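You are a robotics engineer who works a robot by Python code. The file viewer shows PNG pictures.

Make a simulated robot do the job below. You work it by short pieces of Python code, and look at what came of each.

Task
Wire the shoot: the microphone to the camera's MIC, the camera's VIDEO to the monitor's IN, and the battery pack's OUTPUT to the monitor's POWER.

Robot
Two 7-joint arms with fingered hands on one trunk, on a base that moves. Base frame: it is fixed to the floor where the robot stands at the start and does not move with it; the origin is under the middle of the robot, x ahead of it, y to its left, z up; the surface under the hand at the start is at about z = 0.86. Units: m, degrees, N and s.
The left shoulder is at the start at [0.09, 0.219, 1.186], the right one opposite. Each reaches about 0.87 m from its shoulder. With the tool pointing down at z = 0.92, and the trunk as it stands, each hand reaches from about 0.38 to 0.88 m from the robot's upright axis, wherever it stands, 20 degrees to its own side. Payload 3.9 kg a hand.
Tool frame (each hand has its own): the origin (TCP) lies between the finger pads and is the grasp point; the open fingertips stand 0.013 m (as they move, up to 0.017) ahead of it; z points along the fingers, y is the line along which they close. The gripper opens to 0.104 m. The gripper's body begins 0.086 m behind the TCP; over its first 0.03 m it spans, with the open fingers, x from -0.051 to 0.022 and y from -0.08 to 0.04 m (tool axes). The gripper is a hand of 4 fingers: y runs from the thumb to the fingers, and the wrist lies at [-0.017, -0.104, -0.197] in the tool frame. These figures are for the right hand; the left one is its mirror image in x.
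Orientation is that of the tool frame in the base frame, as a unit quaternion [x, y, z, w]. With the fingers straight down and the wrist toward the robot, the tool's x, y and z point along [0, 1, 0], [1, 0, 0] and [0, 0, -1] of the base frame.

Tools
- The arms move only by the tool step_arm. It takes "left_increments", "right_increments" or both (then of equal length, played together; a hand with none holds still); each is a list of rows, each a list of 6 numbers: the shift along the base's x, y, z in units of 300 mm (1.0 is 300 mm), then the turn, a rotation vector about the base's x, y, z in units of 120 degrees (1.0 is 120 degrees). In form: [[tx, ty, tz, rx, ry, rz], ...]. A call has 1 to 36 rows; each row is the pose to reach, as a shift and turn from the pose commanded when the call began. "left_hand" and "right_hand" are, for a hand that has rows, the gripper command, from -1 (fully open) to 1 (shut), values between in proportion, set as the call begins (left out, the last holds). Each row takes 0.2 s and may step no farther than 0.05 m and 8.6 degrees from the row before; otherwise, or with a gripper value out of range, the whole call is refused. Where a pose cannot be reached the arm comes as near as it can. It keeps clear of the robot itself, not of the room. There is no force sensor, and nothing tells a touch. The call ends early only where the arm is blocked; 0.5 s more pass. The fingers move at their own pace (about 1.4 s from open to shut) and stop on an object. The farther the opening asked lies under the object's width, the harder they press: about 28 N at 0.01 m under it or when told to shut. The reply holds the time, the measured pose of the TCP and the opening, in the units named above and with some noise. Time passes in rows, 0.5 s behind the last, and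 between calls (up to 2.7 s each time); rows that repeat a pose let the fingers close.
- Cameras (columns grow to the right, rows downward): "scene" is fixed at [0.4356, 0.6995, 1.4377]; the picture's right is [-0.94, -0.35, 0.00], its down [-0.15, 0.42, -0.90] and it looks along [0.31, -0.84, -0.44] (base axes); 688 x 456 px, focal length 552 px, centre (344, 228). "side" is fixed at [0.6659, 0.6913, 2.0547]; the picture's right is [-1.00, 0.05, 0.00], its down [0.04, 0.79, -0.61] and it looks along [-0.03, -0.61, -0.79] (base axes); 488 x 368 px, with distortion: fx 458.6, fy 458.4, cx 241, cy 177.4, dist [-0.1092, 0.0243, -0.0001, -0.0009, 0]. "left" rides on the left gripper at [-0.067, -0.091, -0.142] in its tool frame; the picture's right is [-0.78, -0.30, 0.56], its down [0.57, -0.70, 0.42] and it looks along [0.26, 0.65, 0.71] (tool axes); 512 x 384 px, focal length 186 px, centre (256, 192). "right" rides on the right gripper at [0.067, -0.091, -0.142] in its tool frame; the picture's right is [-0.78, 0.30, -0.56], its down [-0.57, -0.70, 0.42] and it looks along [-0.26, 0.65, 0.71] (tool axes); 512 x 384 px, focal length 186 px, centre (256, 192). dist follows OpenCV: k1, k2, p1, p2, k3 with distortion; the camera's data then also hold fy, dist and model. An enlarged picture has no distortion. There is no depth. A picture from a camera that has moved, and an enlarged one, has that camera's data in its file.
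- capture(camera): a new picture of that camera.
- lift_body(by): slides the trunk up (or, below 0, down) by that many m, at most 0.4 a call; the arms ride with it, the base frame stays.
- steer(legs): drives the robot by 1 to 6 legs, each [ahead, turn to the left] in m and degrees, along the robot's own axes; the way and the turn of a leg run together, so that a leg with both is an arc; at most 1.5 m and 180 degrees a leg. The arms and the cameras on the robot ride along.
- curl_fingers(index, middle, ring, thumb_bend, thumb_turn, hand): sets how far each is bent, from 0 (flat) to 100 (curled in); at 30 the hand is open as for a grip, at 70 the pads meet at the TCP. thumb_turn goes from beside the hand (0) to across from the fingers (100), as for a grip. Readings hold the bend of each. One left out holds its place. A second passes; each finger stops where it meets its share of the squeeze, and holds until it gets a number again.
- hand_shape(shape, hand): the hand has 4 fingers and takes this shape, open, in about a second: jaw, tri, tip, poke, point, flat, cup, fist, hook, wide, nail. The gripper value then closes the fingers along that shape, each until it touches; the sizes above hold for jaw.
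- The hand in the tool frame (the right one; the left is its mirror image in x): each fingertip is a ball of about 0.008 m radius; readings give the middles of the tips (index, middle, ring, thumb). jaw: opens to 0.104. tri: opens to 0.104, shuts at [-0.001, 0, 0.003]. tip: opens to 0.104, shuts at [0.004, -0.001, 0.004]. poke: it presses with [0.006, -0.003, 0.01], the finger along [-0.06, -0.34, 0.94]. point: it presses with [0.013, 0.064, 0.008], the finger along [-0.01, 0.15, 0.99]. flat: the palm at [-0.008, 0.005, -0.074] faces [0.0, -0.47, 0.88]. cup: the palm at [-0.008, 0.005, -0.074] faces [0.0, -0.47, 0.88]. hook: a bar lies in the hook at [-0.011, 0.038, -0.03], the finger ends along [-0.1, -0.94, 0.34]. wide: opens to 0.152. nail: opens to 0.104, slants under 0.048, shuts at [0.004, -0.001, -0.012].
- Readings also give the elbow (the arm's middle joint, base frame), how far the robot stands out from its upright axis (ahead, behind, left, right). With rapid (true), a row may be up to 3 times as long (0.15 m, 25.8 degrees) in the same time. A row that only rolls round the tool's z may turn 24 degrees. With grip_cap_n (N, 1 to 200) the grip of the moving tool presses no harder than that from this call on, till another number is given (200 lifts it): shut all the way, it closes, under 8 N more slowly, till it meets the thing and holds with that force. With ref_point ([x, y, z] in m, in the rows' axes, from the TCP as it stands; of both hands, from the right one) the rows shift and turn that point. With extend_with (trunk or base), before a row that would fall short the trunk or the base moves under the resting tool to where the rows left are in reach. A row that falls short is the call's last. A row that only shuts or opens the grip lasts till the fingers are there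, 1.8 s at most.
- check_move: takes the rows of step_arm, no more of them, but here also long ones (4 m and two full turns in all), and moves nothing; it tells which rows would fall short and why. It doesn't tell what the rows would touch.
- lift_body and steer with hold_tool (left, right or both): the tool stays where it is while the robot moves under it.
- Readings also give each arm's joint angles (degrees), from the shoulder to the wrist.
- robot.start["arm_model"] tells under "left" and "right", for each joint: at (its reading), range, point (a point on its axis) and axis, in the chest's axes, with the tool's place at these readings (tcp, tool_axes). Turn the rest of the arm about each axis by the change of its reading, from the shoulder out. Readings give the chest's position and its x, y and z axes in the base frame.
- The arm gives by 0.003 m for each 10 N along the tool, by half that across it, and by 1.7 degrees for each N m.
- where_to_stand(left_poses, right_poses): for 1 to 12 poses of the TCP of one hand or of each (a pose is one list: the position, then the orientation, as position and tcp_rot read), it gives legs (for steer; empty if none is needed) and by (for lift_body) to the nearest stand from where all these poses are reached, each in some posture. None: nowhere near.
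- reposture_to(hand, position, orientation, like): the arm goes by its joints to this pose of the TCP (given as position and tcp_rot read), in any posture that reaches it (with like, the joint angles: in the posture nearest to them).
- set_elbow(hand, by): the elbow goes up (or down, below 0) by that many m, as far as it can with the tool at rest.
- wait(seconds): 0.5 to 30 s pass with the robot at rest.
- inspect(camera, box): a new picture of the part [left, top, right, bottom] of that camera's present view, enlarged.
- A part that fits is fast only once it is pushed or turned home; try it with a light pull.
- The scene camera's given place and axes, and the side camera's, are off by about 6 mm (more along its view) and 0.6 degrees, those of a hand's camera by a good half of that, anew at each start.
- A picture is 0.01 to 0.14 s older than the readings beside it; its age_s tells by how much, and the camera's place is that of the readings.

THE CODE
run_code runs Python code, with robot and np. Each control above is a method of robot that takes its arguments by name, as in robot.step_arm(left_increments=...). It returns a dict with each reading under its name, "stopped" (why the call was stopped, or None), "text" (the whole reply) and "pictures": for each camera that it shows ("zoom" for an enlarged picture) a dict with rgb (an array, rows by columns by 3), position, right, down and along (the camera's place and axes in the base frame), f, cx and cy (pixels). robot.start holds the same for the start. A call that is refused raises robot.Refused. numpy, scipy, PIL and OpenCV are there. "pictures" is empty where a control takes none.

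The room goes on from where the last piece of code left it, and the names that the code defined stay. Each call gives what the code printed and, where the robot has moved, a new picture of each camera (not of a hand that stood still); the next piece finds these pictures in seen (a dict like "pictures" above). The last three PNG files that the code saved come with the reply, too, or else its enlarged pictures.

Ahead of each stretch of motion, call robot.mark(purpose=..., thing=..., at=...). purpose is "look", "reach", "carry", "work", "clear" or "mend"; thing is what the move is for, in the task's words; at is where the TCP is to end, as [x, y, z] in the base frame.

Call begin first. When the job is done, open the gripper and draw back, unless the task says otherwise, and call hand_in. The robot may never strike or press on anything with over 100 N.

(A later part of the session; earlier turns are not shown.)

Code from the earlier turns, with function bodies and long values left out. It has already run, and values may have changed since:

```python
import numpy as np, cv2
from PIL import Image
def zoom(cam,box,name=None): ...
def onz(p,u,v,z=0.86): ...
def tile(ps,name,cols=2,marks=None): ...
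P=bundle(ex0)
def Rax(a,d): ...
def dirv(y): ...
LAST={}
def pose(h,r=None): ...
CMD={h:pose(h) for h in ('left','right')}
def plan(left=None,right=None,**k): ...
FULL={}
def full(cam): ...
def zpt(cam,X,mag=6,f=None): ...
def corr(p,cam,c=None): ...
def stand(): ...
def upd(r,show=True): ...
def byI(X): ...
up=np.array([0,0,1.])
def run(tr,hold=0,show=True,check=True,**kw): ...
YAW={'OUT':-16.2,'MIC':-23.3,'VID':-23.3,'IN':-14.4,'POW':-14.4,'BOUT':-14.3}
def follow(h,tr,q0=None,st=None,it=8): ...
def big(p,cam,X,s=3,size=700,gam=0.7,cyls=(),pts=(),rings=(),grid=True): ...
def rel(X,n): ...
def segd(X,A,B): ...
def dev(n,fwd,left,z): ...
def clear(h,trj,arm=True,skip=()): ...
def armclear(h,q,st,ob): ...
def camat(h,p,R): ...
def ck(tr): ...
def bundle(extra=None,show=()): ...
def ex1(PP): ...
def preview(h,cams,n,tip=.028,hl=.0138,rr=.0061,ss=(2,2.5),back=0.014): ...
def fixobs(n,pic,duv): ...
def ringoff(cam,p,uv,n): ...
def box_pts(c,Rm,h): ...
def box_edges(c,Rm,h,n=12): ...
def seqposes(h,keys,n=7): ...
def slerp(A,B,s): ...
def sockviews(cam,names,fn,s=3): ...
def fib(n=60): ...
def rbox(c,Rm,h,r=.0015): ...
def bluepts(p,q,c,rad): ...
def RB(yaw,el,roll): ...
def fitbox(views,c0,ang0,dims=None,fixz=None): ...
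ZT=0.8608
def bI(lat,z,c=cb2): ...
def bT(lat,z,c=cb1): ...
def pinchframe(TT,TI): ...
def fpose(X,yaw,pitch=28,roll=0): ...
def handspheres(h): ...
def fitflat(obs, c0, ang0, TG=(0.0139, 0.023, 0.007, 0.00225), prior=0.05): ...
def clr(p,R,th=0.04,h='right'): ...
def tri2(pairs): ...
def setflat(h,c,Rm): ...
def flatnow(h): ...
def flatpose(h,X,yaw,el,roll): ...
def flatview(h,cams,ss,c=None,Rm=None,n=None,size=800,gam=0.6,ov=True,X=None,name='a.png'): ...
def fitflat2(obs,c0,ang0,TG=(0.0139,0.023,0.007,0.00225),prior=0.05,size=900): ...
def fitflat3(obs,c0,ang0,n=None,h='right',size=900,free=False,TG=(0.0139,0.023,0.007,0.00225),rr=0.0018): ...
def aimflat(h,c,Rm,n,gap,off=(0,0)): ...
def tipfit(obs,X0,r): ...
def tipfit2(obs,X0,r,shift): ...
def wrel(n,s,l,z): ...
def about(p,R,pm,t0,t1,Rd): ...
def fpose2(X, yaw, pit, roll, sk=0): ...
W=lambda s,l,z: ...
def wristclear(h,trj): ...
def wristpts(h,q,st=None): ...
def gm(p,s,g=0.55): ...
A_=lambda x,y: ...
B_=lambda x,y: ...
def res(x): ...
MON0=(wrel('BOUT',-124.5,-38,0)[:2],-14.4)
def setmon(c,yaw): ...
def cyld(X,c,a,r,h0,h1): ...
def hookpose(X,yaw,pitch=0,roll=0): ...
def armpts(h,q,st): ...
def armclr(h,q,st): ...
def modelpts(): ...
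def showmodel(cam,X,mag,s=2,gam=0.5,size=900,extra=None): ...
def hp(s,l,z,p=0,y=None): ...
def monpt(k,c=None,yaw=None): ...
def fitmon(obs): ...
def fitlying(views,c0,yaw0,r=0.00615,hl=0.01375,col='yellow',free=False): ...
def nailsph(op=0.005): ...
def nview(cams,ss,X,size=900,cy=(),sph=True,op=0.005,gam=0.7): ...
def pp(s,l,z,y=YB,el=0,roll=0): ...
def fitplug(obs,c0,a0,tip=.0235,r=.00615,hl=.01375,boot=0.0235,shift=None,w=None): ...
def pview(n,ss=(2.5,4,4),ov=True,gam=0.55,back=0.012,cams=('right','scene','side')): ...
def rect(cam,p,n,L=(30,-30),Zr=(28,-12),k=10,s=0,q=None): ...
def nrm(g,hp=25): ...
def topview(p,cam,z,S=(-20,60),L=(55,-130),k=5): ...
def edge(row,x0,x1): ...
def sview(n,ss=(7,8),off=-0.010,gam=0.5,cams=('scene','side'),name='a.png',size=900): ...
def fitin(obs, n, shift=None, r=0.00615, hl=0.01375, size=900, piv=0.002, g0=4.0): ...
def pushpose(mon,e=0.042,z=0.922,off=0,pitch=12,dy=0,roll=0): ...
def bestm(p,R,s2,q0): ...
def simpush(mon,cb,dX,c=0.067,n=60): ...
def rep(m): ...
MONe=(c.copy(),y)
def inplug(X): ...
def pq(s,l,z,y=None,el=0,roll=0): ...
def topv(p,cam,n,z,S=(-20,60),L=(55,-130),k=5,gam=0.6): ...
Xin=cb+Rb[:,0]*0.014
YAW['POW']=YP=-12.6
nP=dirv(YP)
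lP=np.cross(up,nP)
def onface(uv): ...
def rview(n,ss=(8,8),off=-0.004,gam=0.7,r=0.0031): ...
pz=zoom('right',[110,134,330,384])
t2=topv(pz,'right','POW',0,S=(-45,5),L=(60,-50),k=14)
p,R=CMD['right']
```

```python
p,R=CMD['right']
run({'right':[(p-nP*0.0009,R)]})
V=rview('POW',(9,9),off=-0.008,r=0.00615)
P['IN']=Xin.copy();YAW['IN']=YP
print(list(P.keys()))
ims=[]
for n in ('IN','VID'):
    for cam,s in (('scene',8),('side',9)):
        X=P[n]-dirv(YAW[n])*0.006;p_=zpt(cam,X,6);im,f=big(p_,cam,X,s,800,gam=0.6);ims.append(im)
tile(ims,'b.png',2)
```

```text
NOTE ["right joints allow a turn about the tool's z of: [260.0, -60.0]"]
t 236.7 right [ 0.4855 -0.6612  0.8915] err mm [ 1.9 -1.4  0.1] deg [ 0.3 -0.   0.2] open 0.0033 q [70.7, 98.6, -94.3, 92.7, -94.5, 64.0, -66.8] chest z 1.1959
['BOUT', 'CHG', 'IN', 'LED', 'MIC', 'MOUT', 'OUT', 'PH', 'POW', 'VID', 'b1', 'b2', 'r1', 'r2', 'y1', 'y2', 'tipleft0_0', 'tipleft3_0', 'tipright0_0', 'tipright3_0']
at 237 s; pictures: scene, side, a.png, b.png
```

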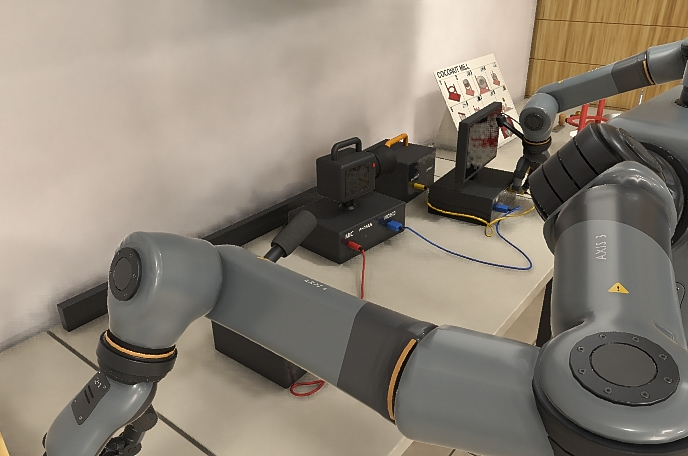

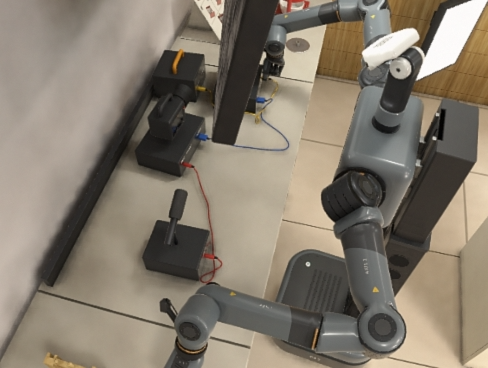

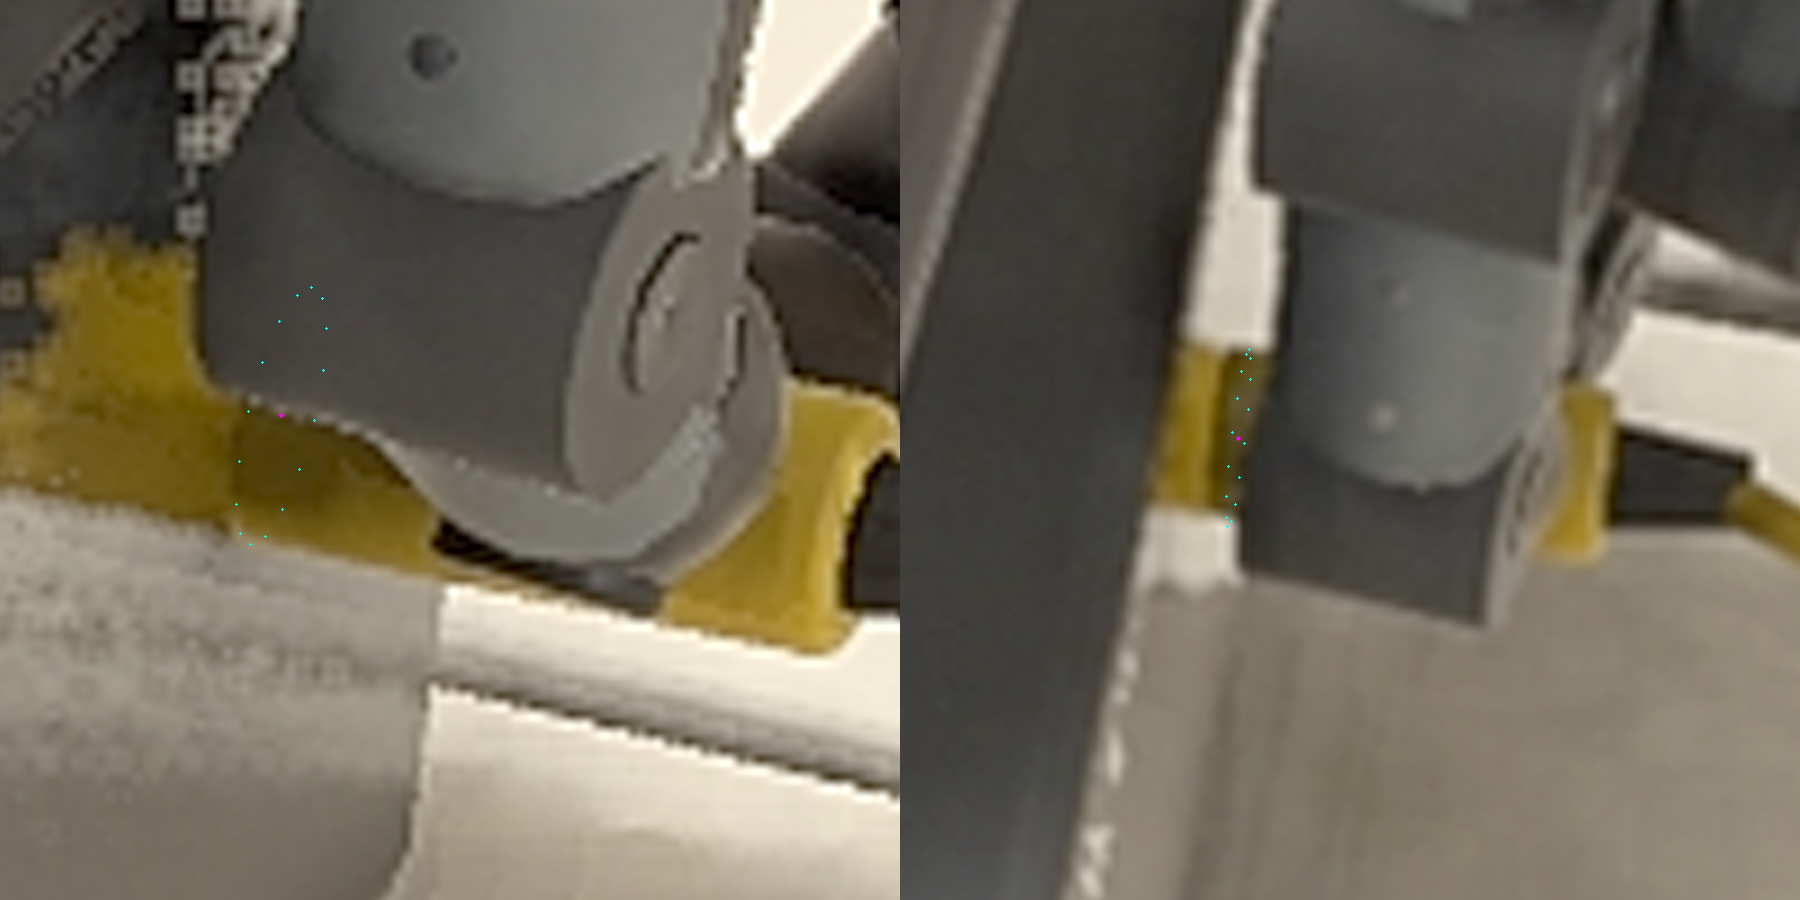

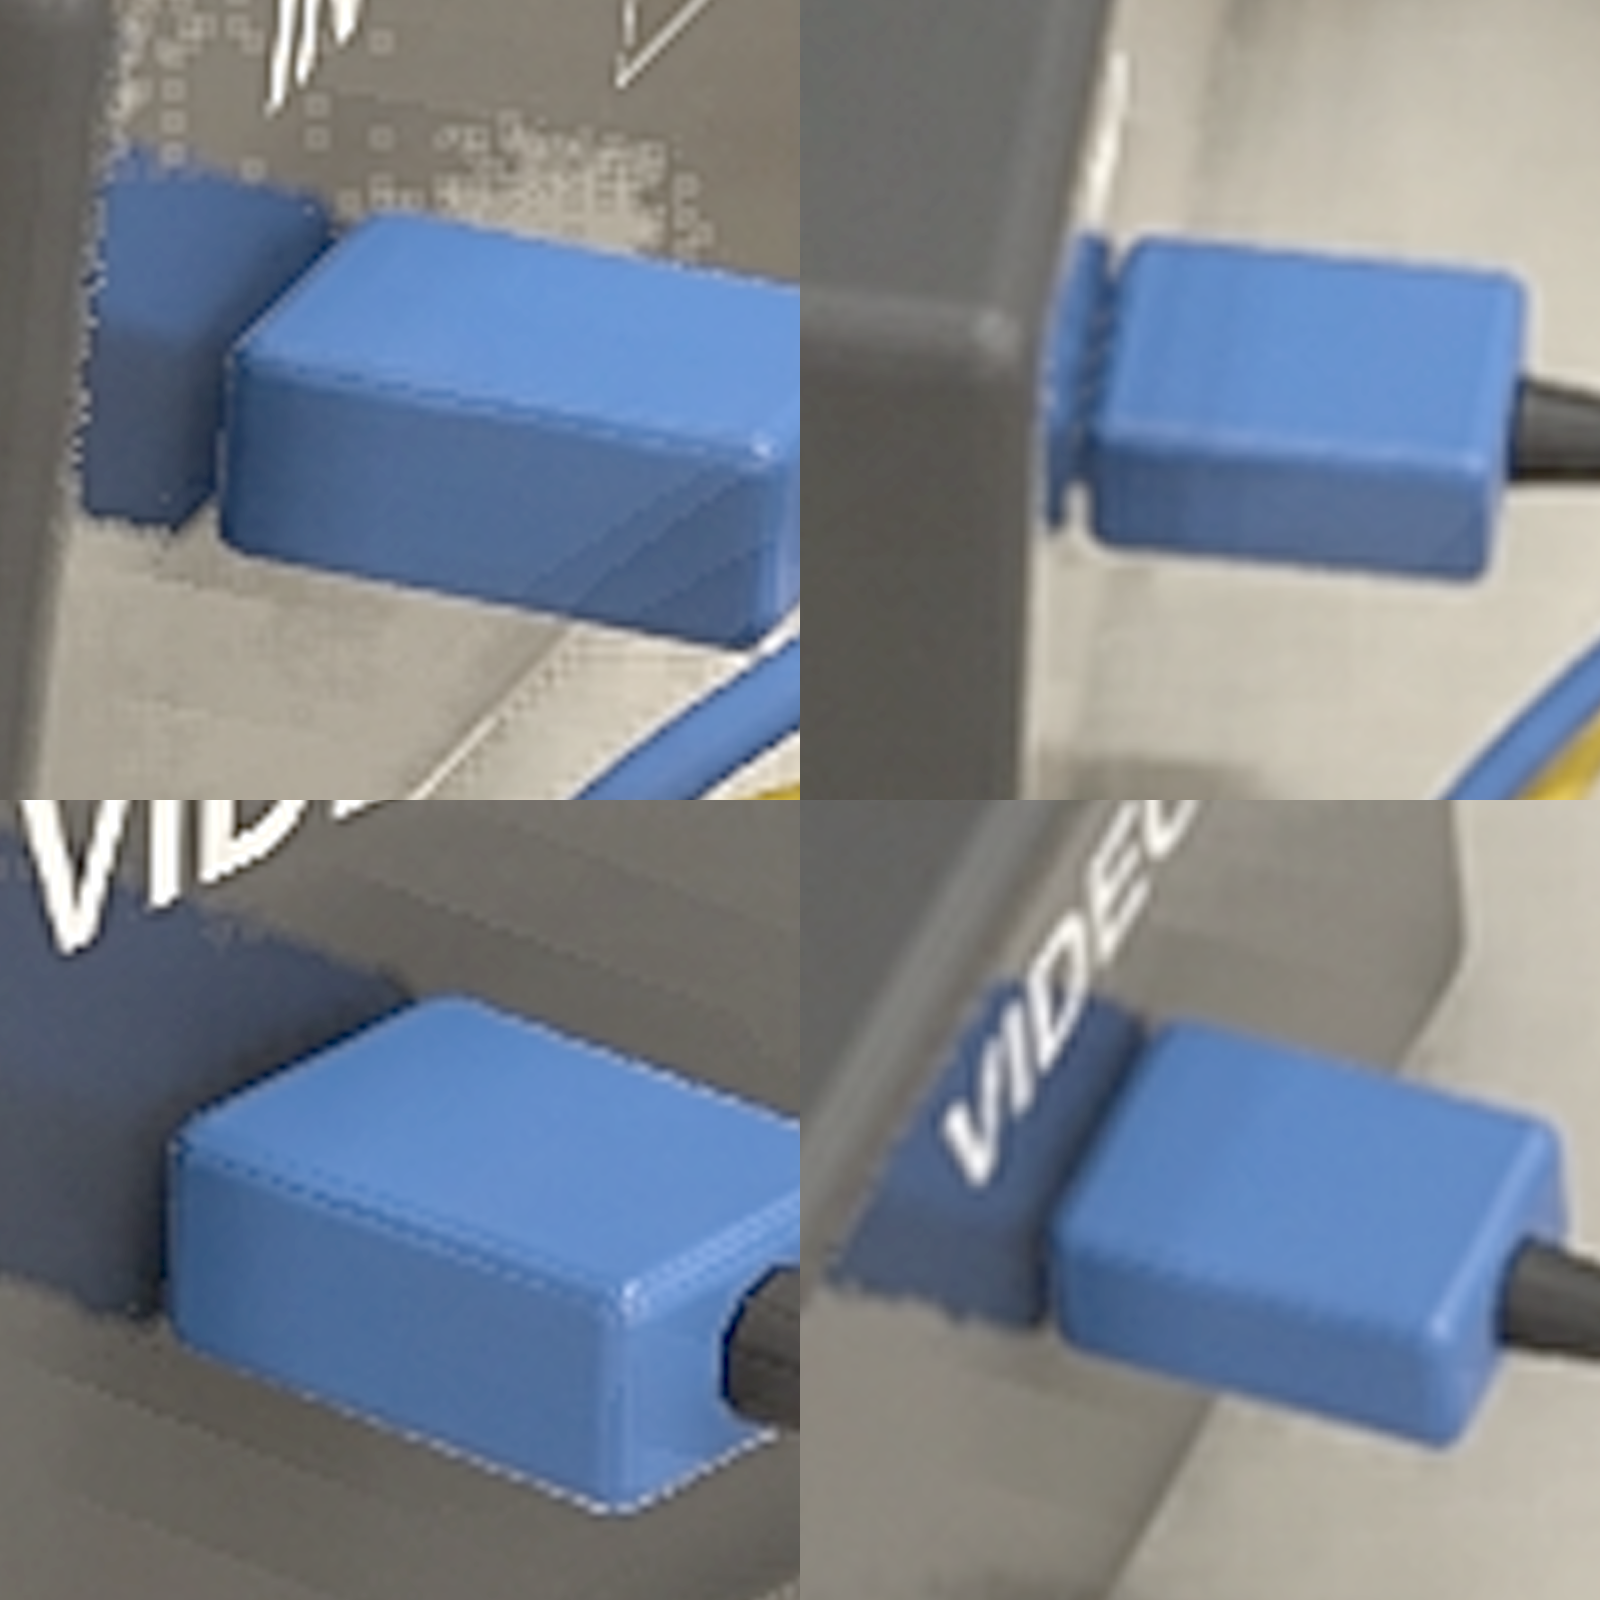

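```python
p,R=CMD['right'];upH=Rax(nP,17)@up
fin=(p-nP*0.052+up*0.062+lP*0.045,Rax(nP,-5)@R)
robot.mark(purpose='clear',thing="yellow plug in the monitor's POWER",at=list(map(float,fin[0])))
run({'right':[(p+nP*0.0005,R)]},right_hand=0.6)
print(LAST['right_fingertips'],LAST['right_opening'])
p,R=CMD['right']
tr=plan(right=[(p-nP*0.004+upH*0.008,R,0.008),(p-nP*0.014+upH*0.034,R,0.02),(*fin,0.035)])
print([min([v[0][0] for v in clr(p_,R_,0.1).values()]) for p_,R_ in tr['right']])
if LAST['right_opening']>0.018:
    run(tr)
    V=rview('POW',(7,8),off=-0.014,r=0.00615)
    full('right');print('cam',rel(np.array(corr(FULL['right'],'right')['position']),'POW'))
    ims=[]
    for n in ('IN','POW'):
        X=P[n]-nP*0.008;p_=zpt('right',X,6);im,f=big(p_,'right',X,3,900,gam=0.55);ims.append(im)
    tile(ims,'b.png',2)
```

```text
NOTE ["right joints allow a turn about the tool's z of: [260.0, -60.0]"]
t 238.2 right [ 0.4841 -0.6602  0.8912] err mm [-0.  -0.3 -0.2] deg [ 0.2 -0.1 -0. ] open 0.0211 q [70.7, 98.5, -94.2, 92.7, -94.5, 64.1, -66.6] chest z 1.1959
[[0.0093, 0.0173, -0.0101], [-0.0112, -0.0039, -0.0467], [-0.0301, -0.0075, -0.0546], [0.0, -0.0188, -0.0128]] 0.0211
[0.0, 0.004, 0.012, 0.023, 0.04, 0.054, 0.062]
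NOTE ["right joints allow a turn about the tool's z of: [360.0, -60.0]"]
t 240.1 right [ 0.4438 -0.6047  0.9539] err mm [ 1.1 -0.2  0.5] deg [-0.2  0.1 -0.2] open 0.0205 q [74.1, 112.0, -88.8, 114.4, -101.1, 74.4, -57.1] chest z 1.1959
cam [ -9.2  74.4 224.2]
at 240 s; pictures: scene, right, side, a.png, b.png
```

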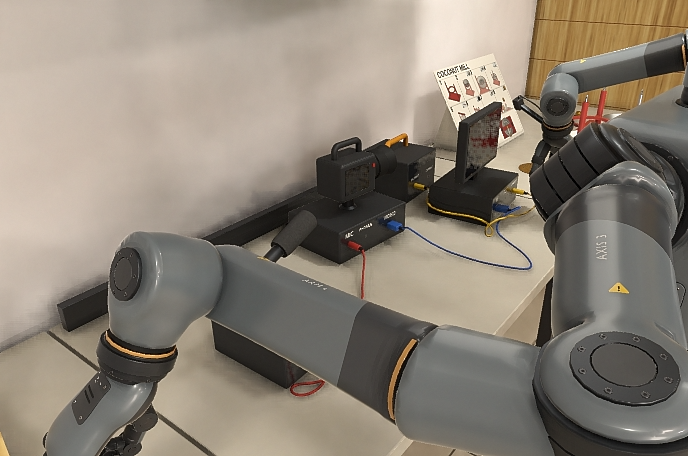

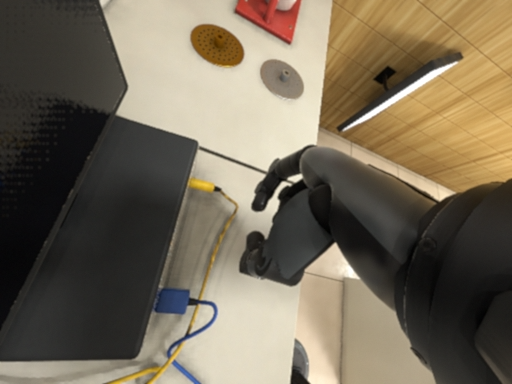

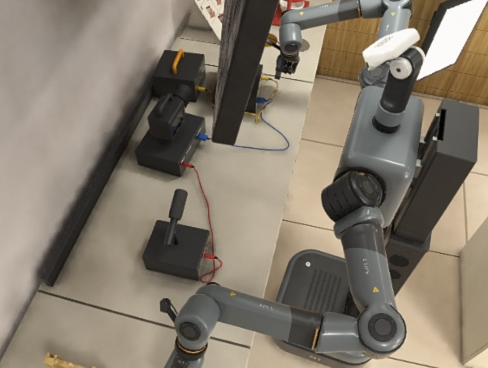

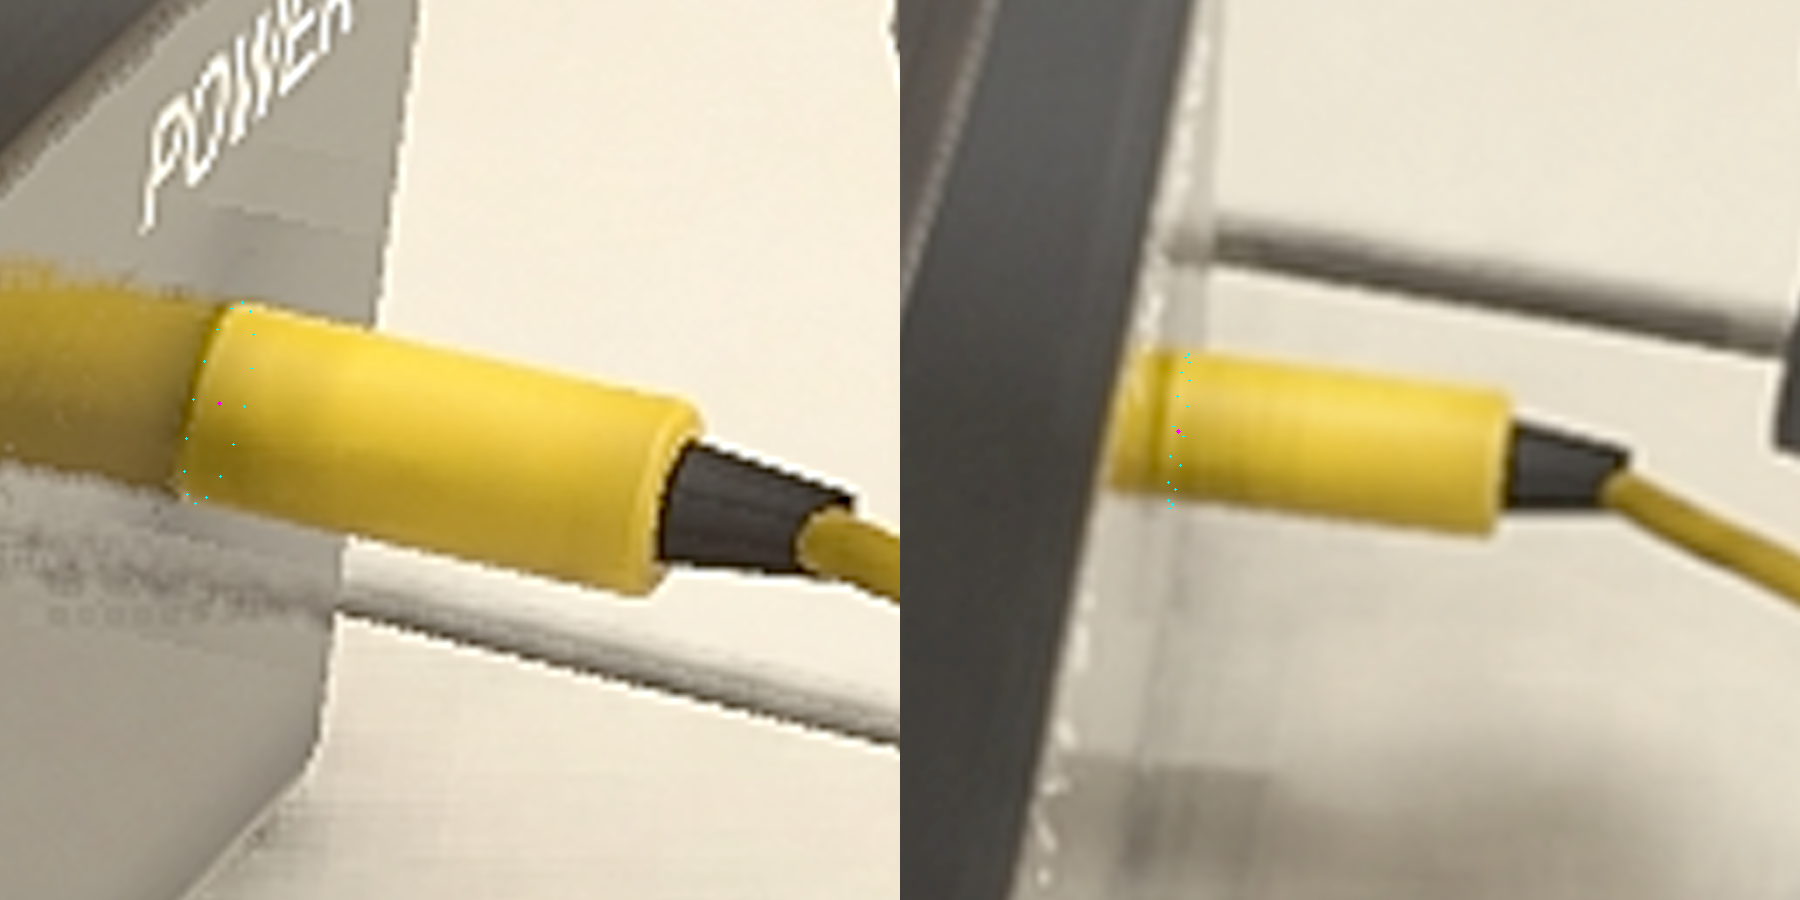

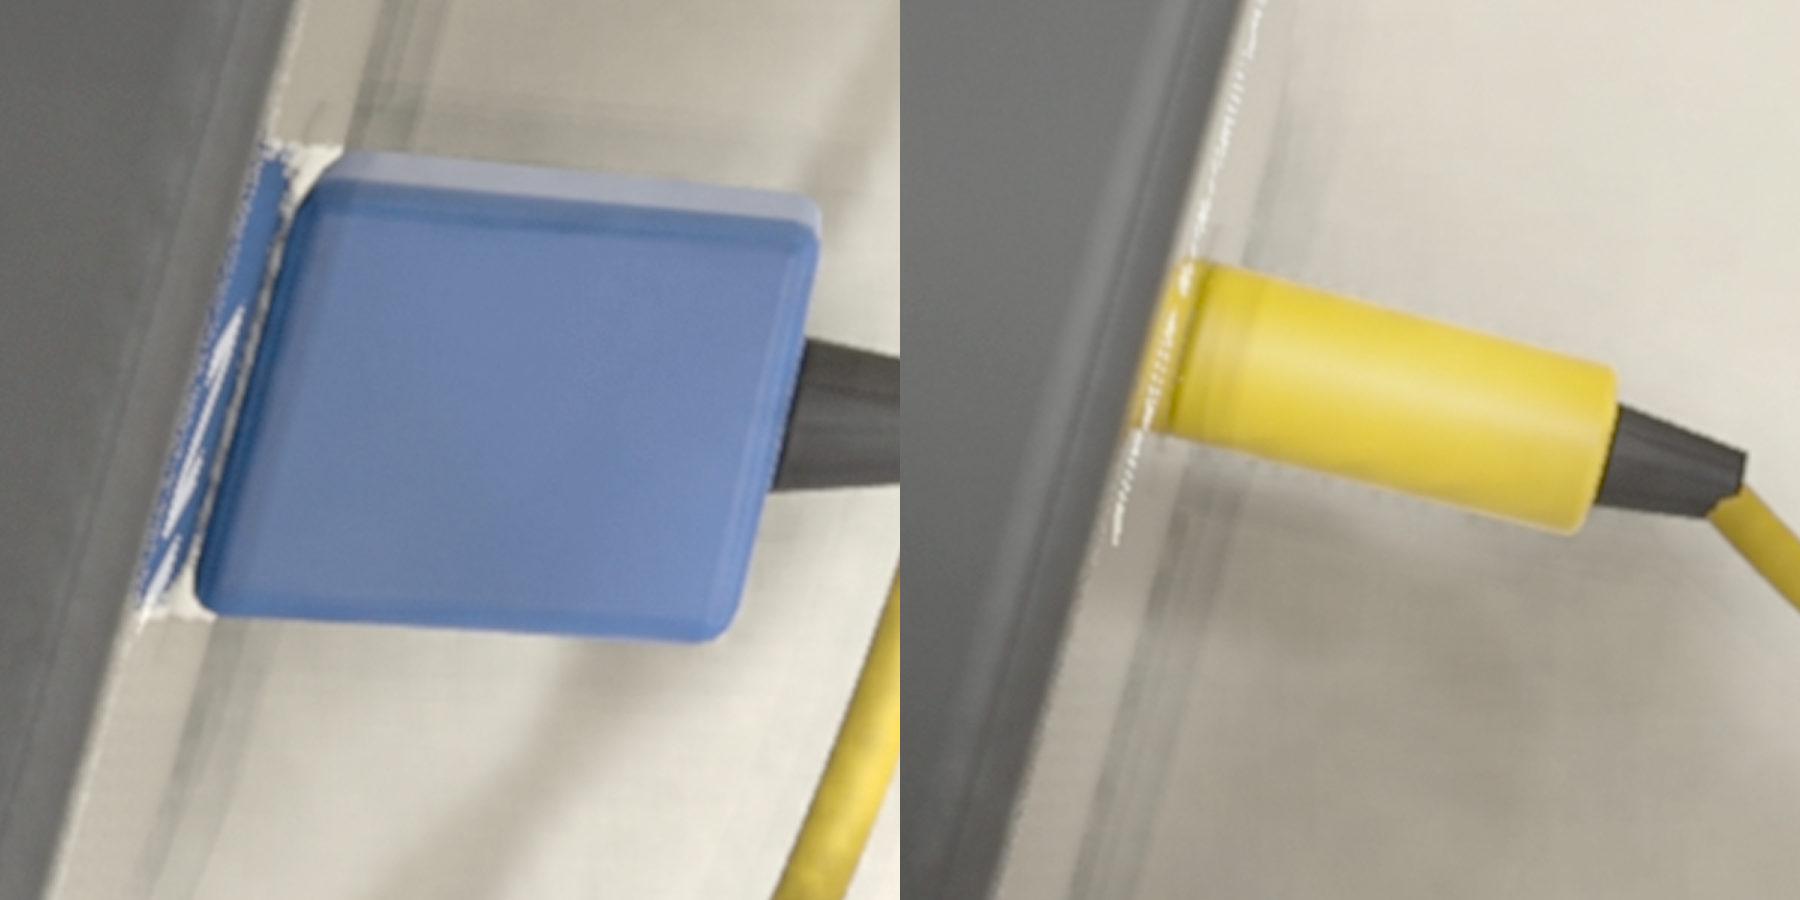

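```python
p,R=CMD['right']
fin=(np.array([0.425,-0.635,1.035]),R)
tr=plan(right=[fin],vmax=0.03);f=follow('right',tr['right']);print([(round(x[2]),armclr('right',x[0],stand())[1:]) for x in f],clr(*fin,0.12))
robot.mark(purpose='clear',thing='monitor',at=list(map(float,fin[0])))
run(tr,right_hand=-1,grip_cap_n=200);print(LAST['right_opening'],LAST['right_elbow'])
pl=full('left');ql=corr(pl,'left')
print('left',pose('left')[0],LAST['left_shape'],LAST['left_opening'])
print('stand corner',onz(ql,357,131,ZT),onz(ql,421,50,ZT),'ball',onz(ql,298,200,ZT+0.01))
Image.fromarray(gm(pl,2,0.9)).save('a.png')
```

```text
[(30, (0.145, array([ 0.11, -0.52,  1.3 ]))), (30, (0.155, array([ 0.1 , -0.51,  1.3 ]))), (29, (0.167, array([ 0.09, -0.51,  1.31]))), (28, (0.177, array([ 0.08, -0.5 ,  1.31]))), (27, (0.183, array([ 0.08, -0.5 ,  1.31])))] {}
NOTE ["right joints allow a turn about the tool's z of: [290.0, -70.0]"]
t 241.6 right [ 0.4276 -0.6361  1.036 ] err mm [ 2.6 -1.1  1. ] deg [ 0.   0.2 -0.1] open 0.1024 q [77.3, 119.5, -82.2, 110.9, -94.5, 81.9, -69.4] chest z 1.1959
0.1024 [0.0833, -0.5041, 1.3067]
left [0.7745 0.4283 0.9797] poke 0.0
stand corner [0.9494 0.4112 0.8608] [1.0771 0.3737 0.8608] ball [0.8235 0.4495 0.8708]
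at 242 s; pictures: scene, right, side, a.png
```

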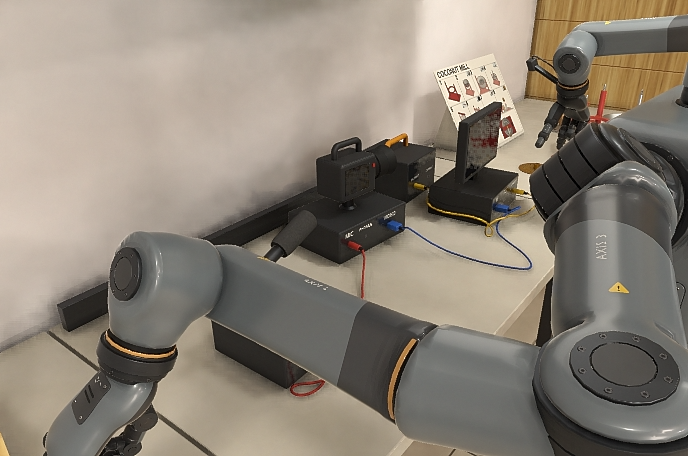

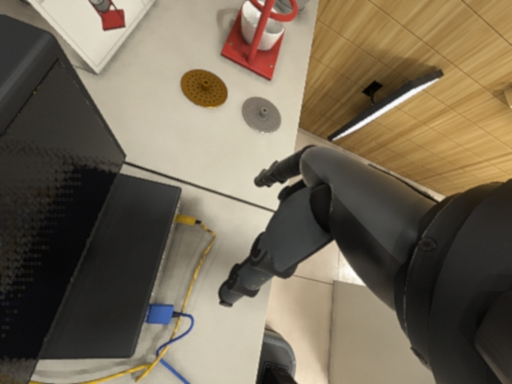

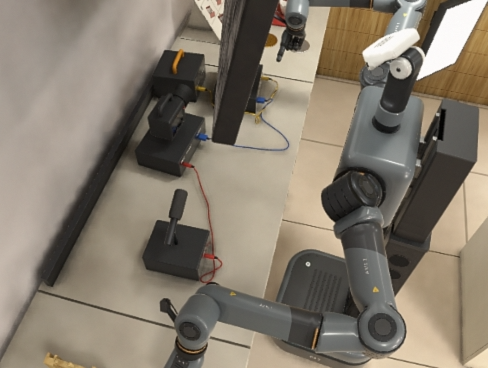

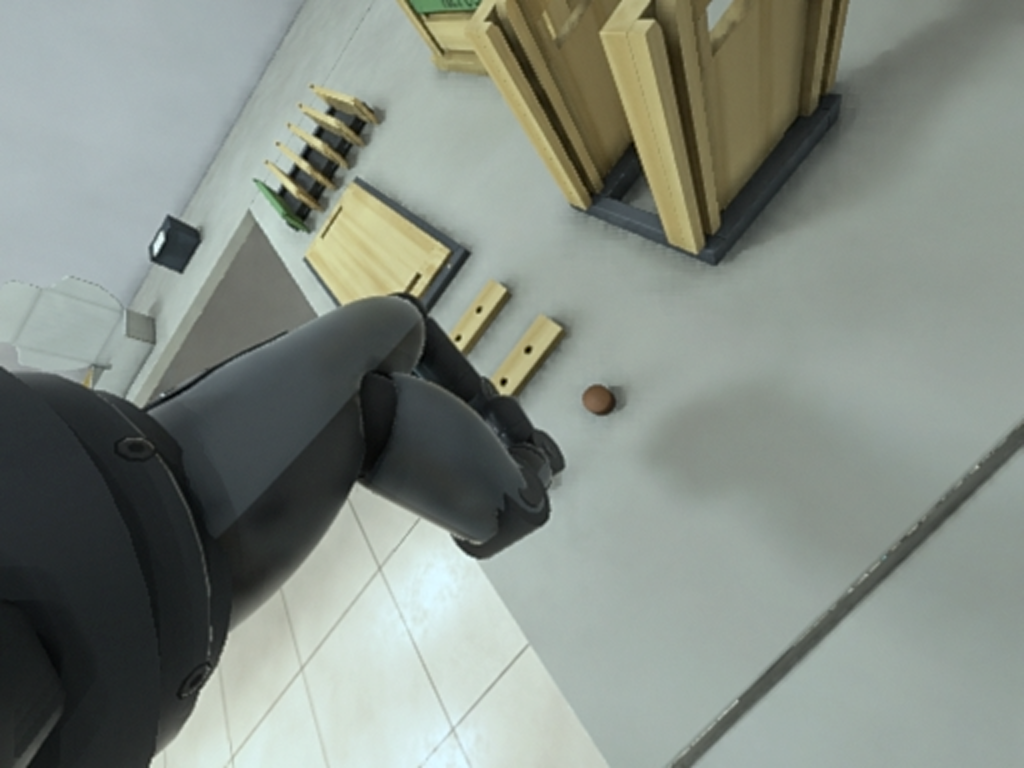

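```python
robot.mark(purpose='clear',thing='left hand',at=list(map(float,pose('left')[0])))
r=robot.hand_shape(shape='jaw',hand='left');upd(r,False);print(r['left_opening'],r['right_opening'],r['stopped'])
full('scene');full('side');ims=[]
for n,cam,s in (('OUT','side',3.2),('MIC','scene',2.6),('VID','scene',2.8),('IN','scene',3.2),('BOUT','scene',3.4),('POW','scene',3.4)):
    X=P[n]-dirv(YAW[n])*0.012+up*0.008;p_=zpt(cam,X,6);im,f=big(p_,cam,X,s,640,gam=0.6);ims.append(im)
tile(ims,'a.png',3)
i2,v2=showmodel('scene',wrel('BOUT',-110,60,60),2.2,1.3)
setmon(*MON0);i1,v1=showmodel('scene',wrel('BOUT',-110,60,60),2.2,1.3);setmon(*MONe)
tile([i1,i2],'b.png')
s0=robot.start['pictures']['side'];tile([gm(s0,1.9,0.8),gm(FULL['side'],1.9,0.8)],'c.png')
```

```text
0.0931 0.1024 None
at 243 s; pictures: scene, left, side, a.png, b.png, c.png
```

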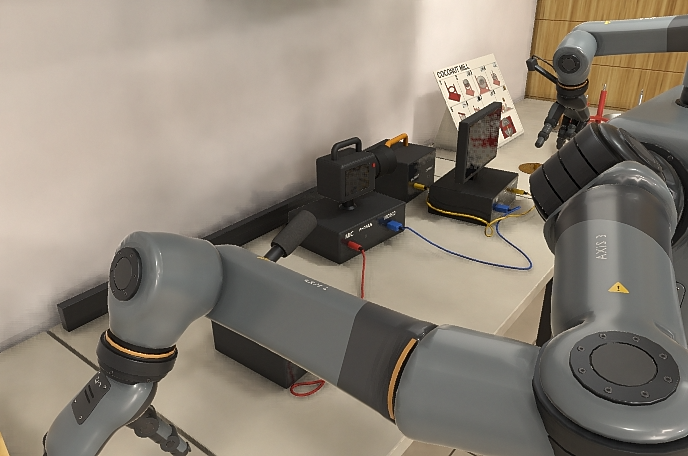

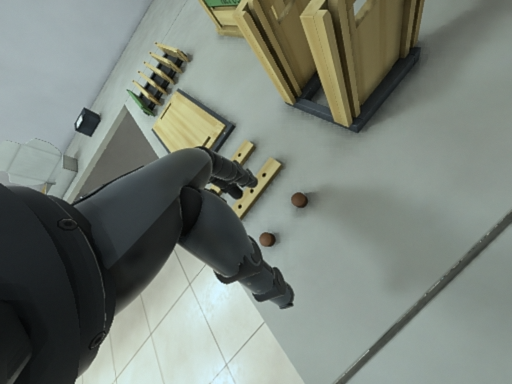

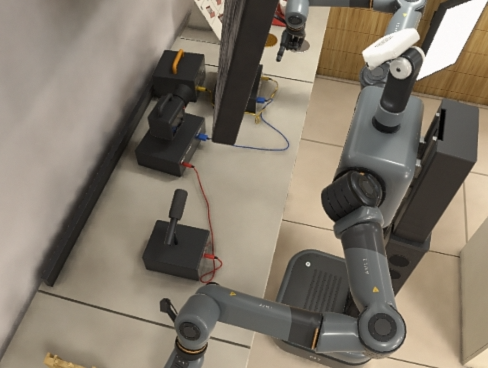

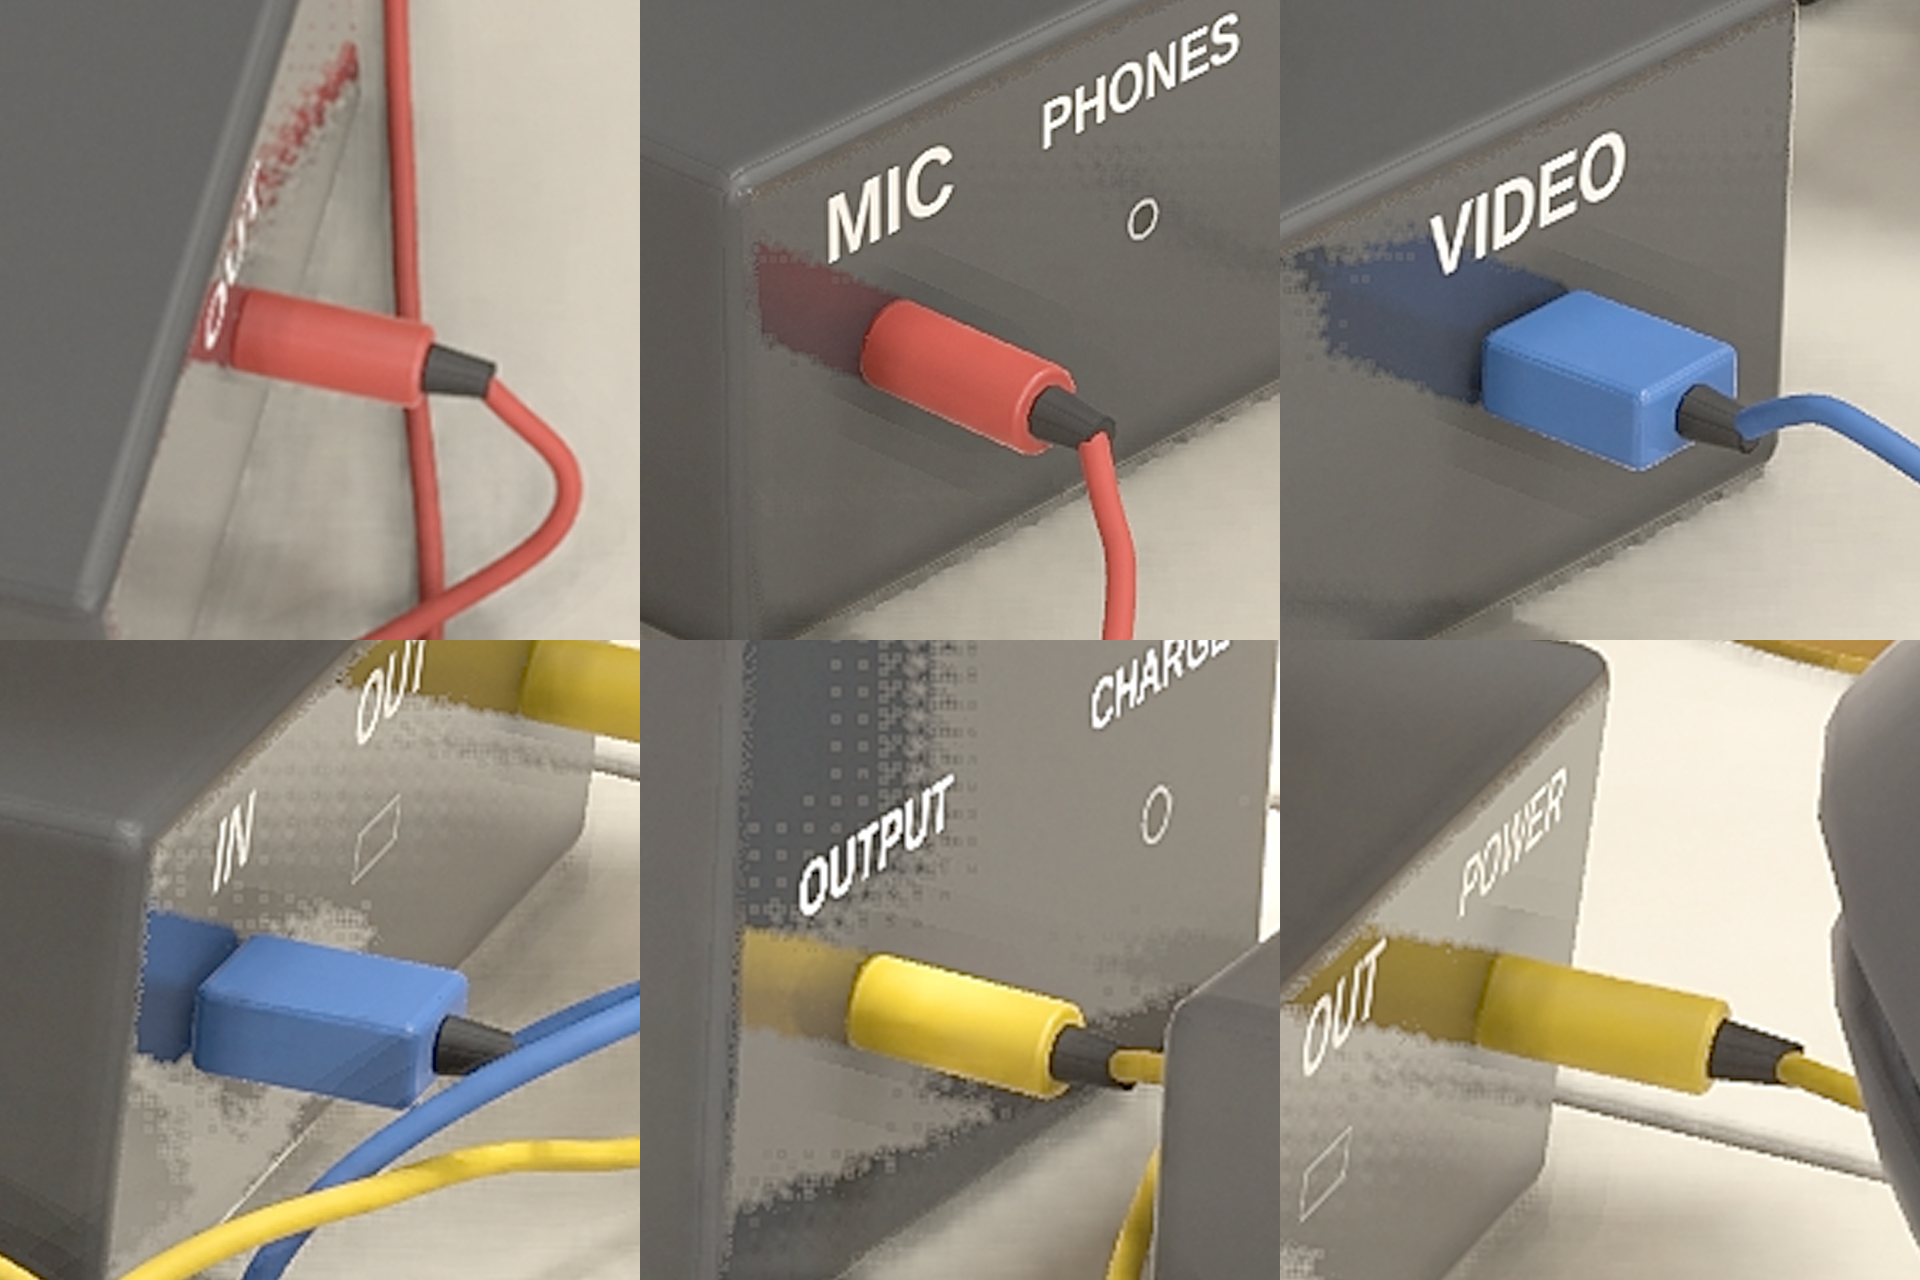

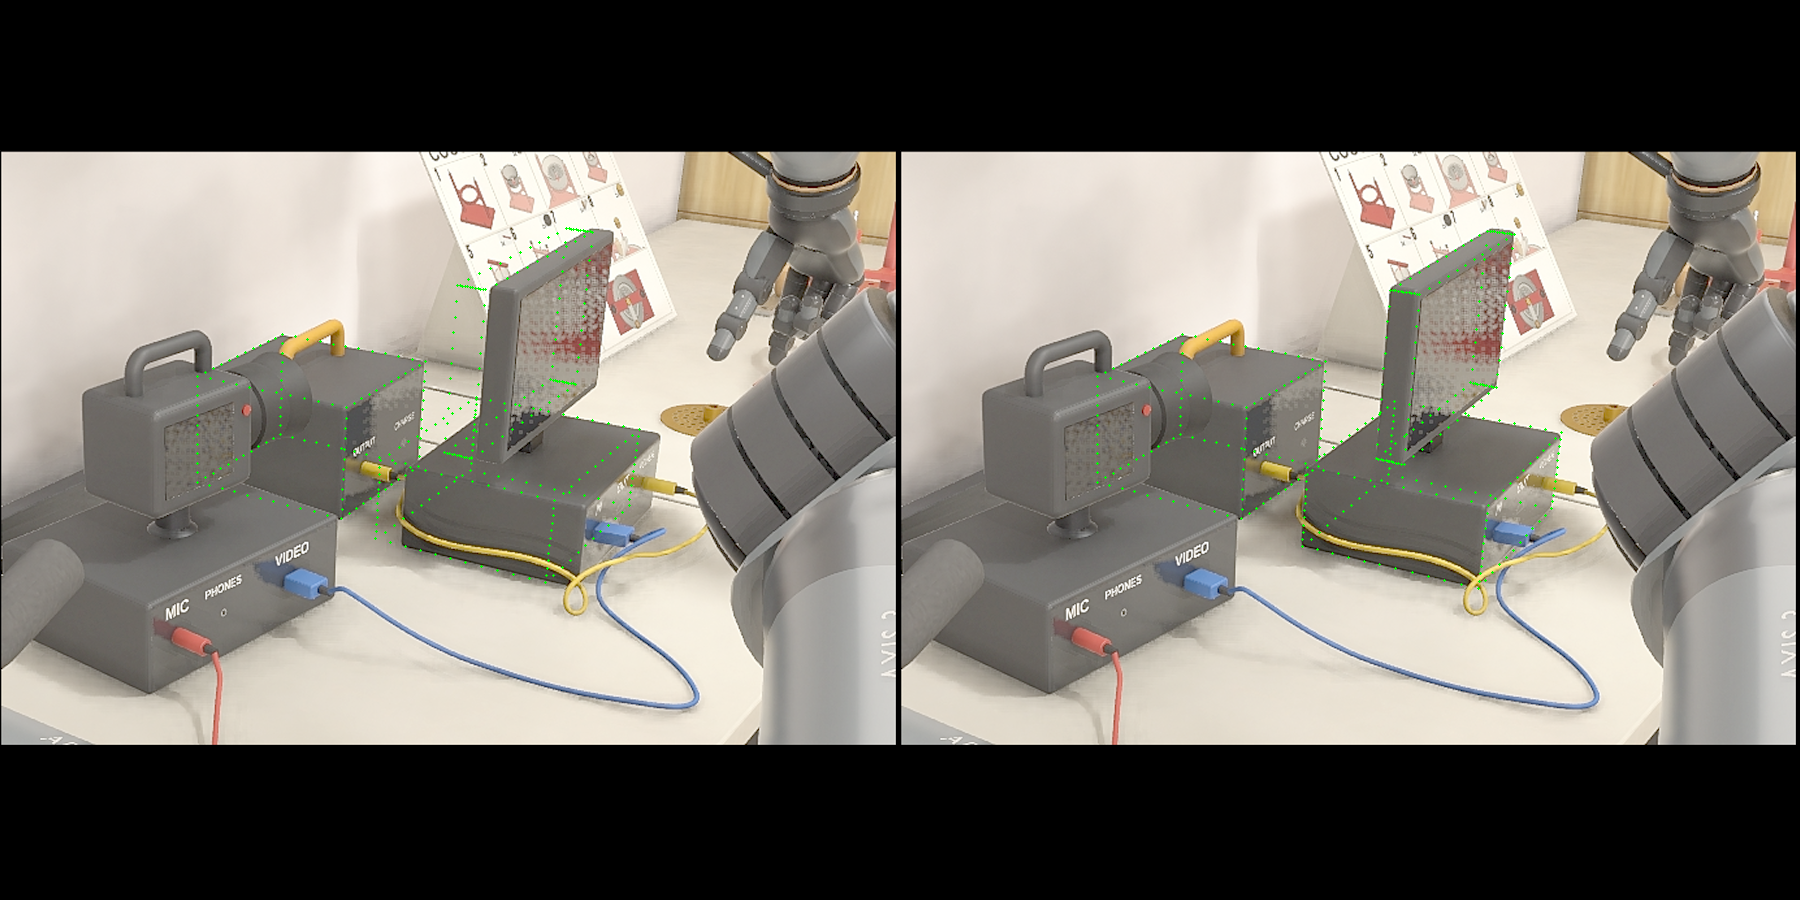

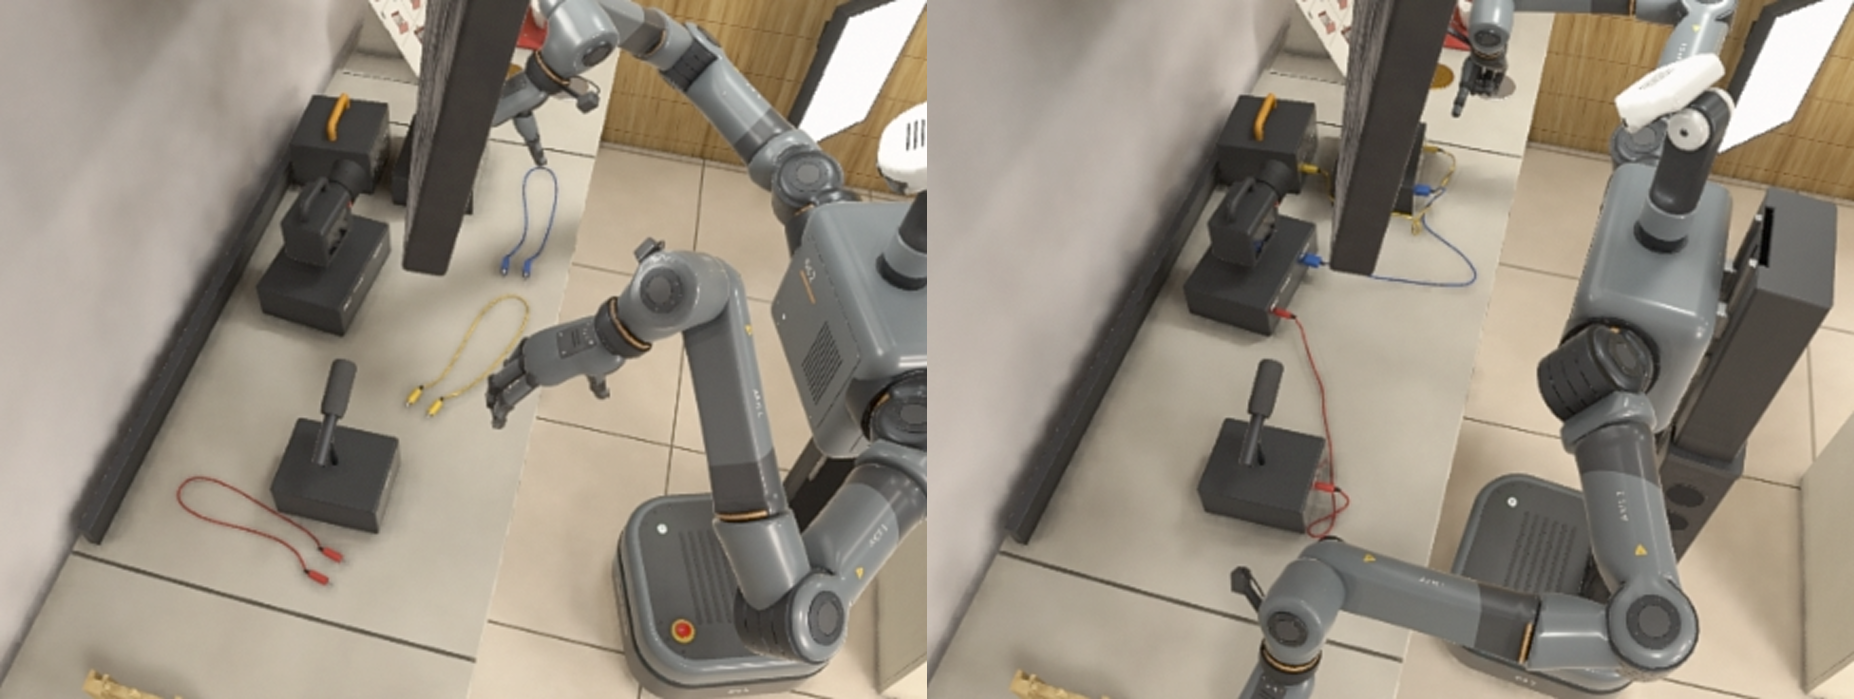

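Request:
hand_in()

```text
Handed in.
```

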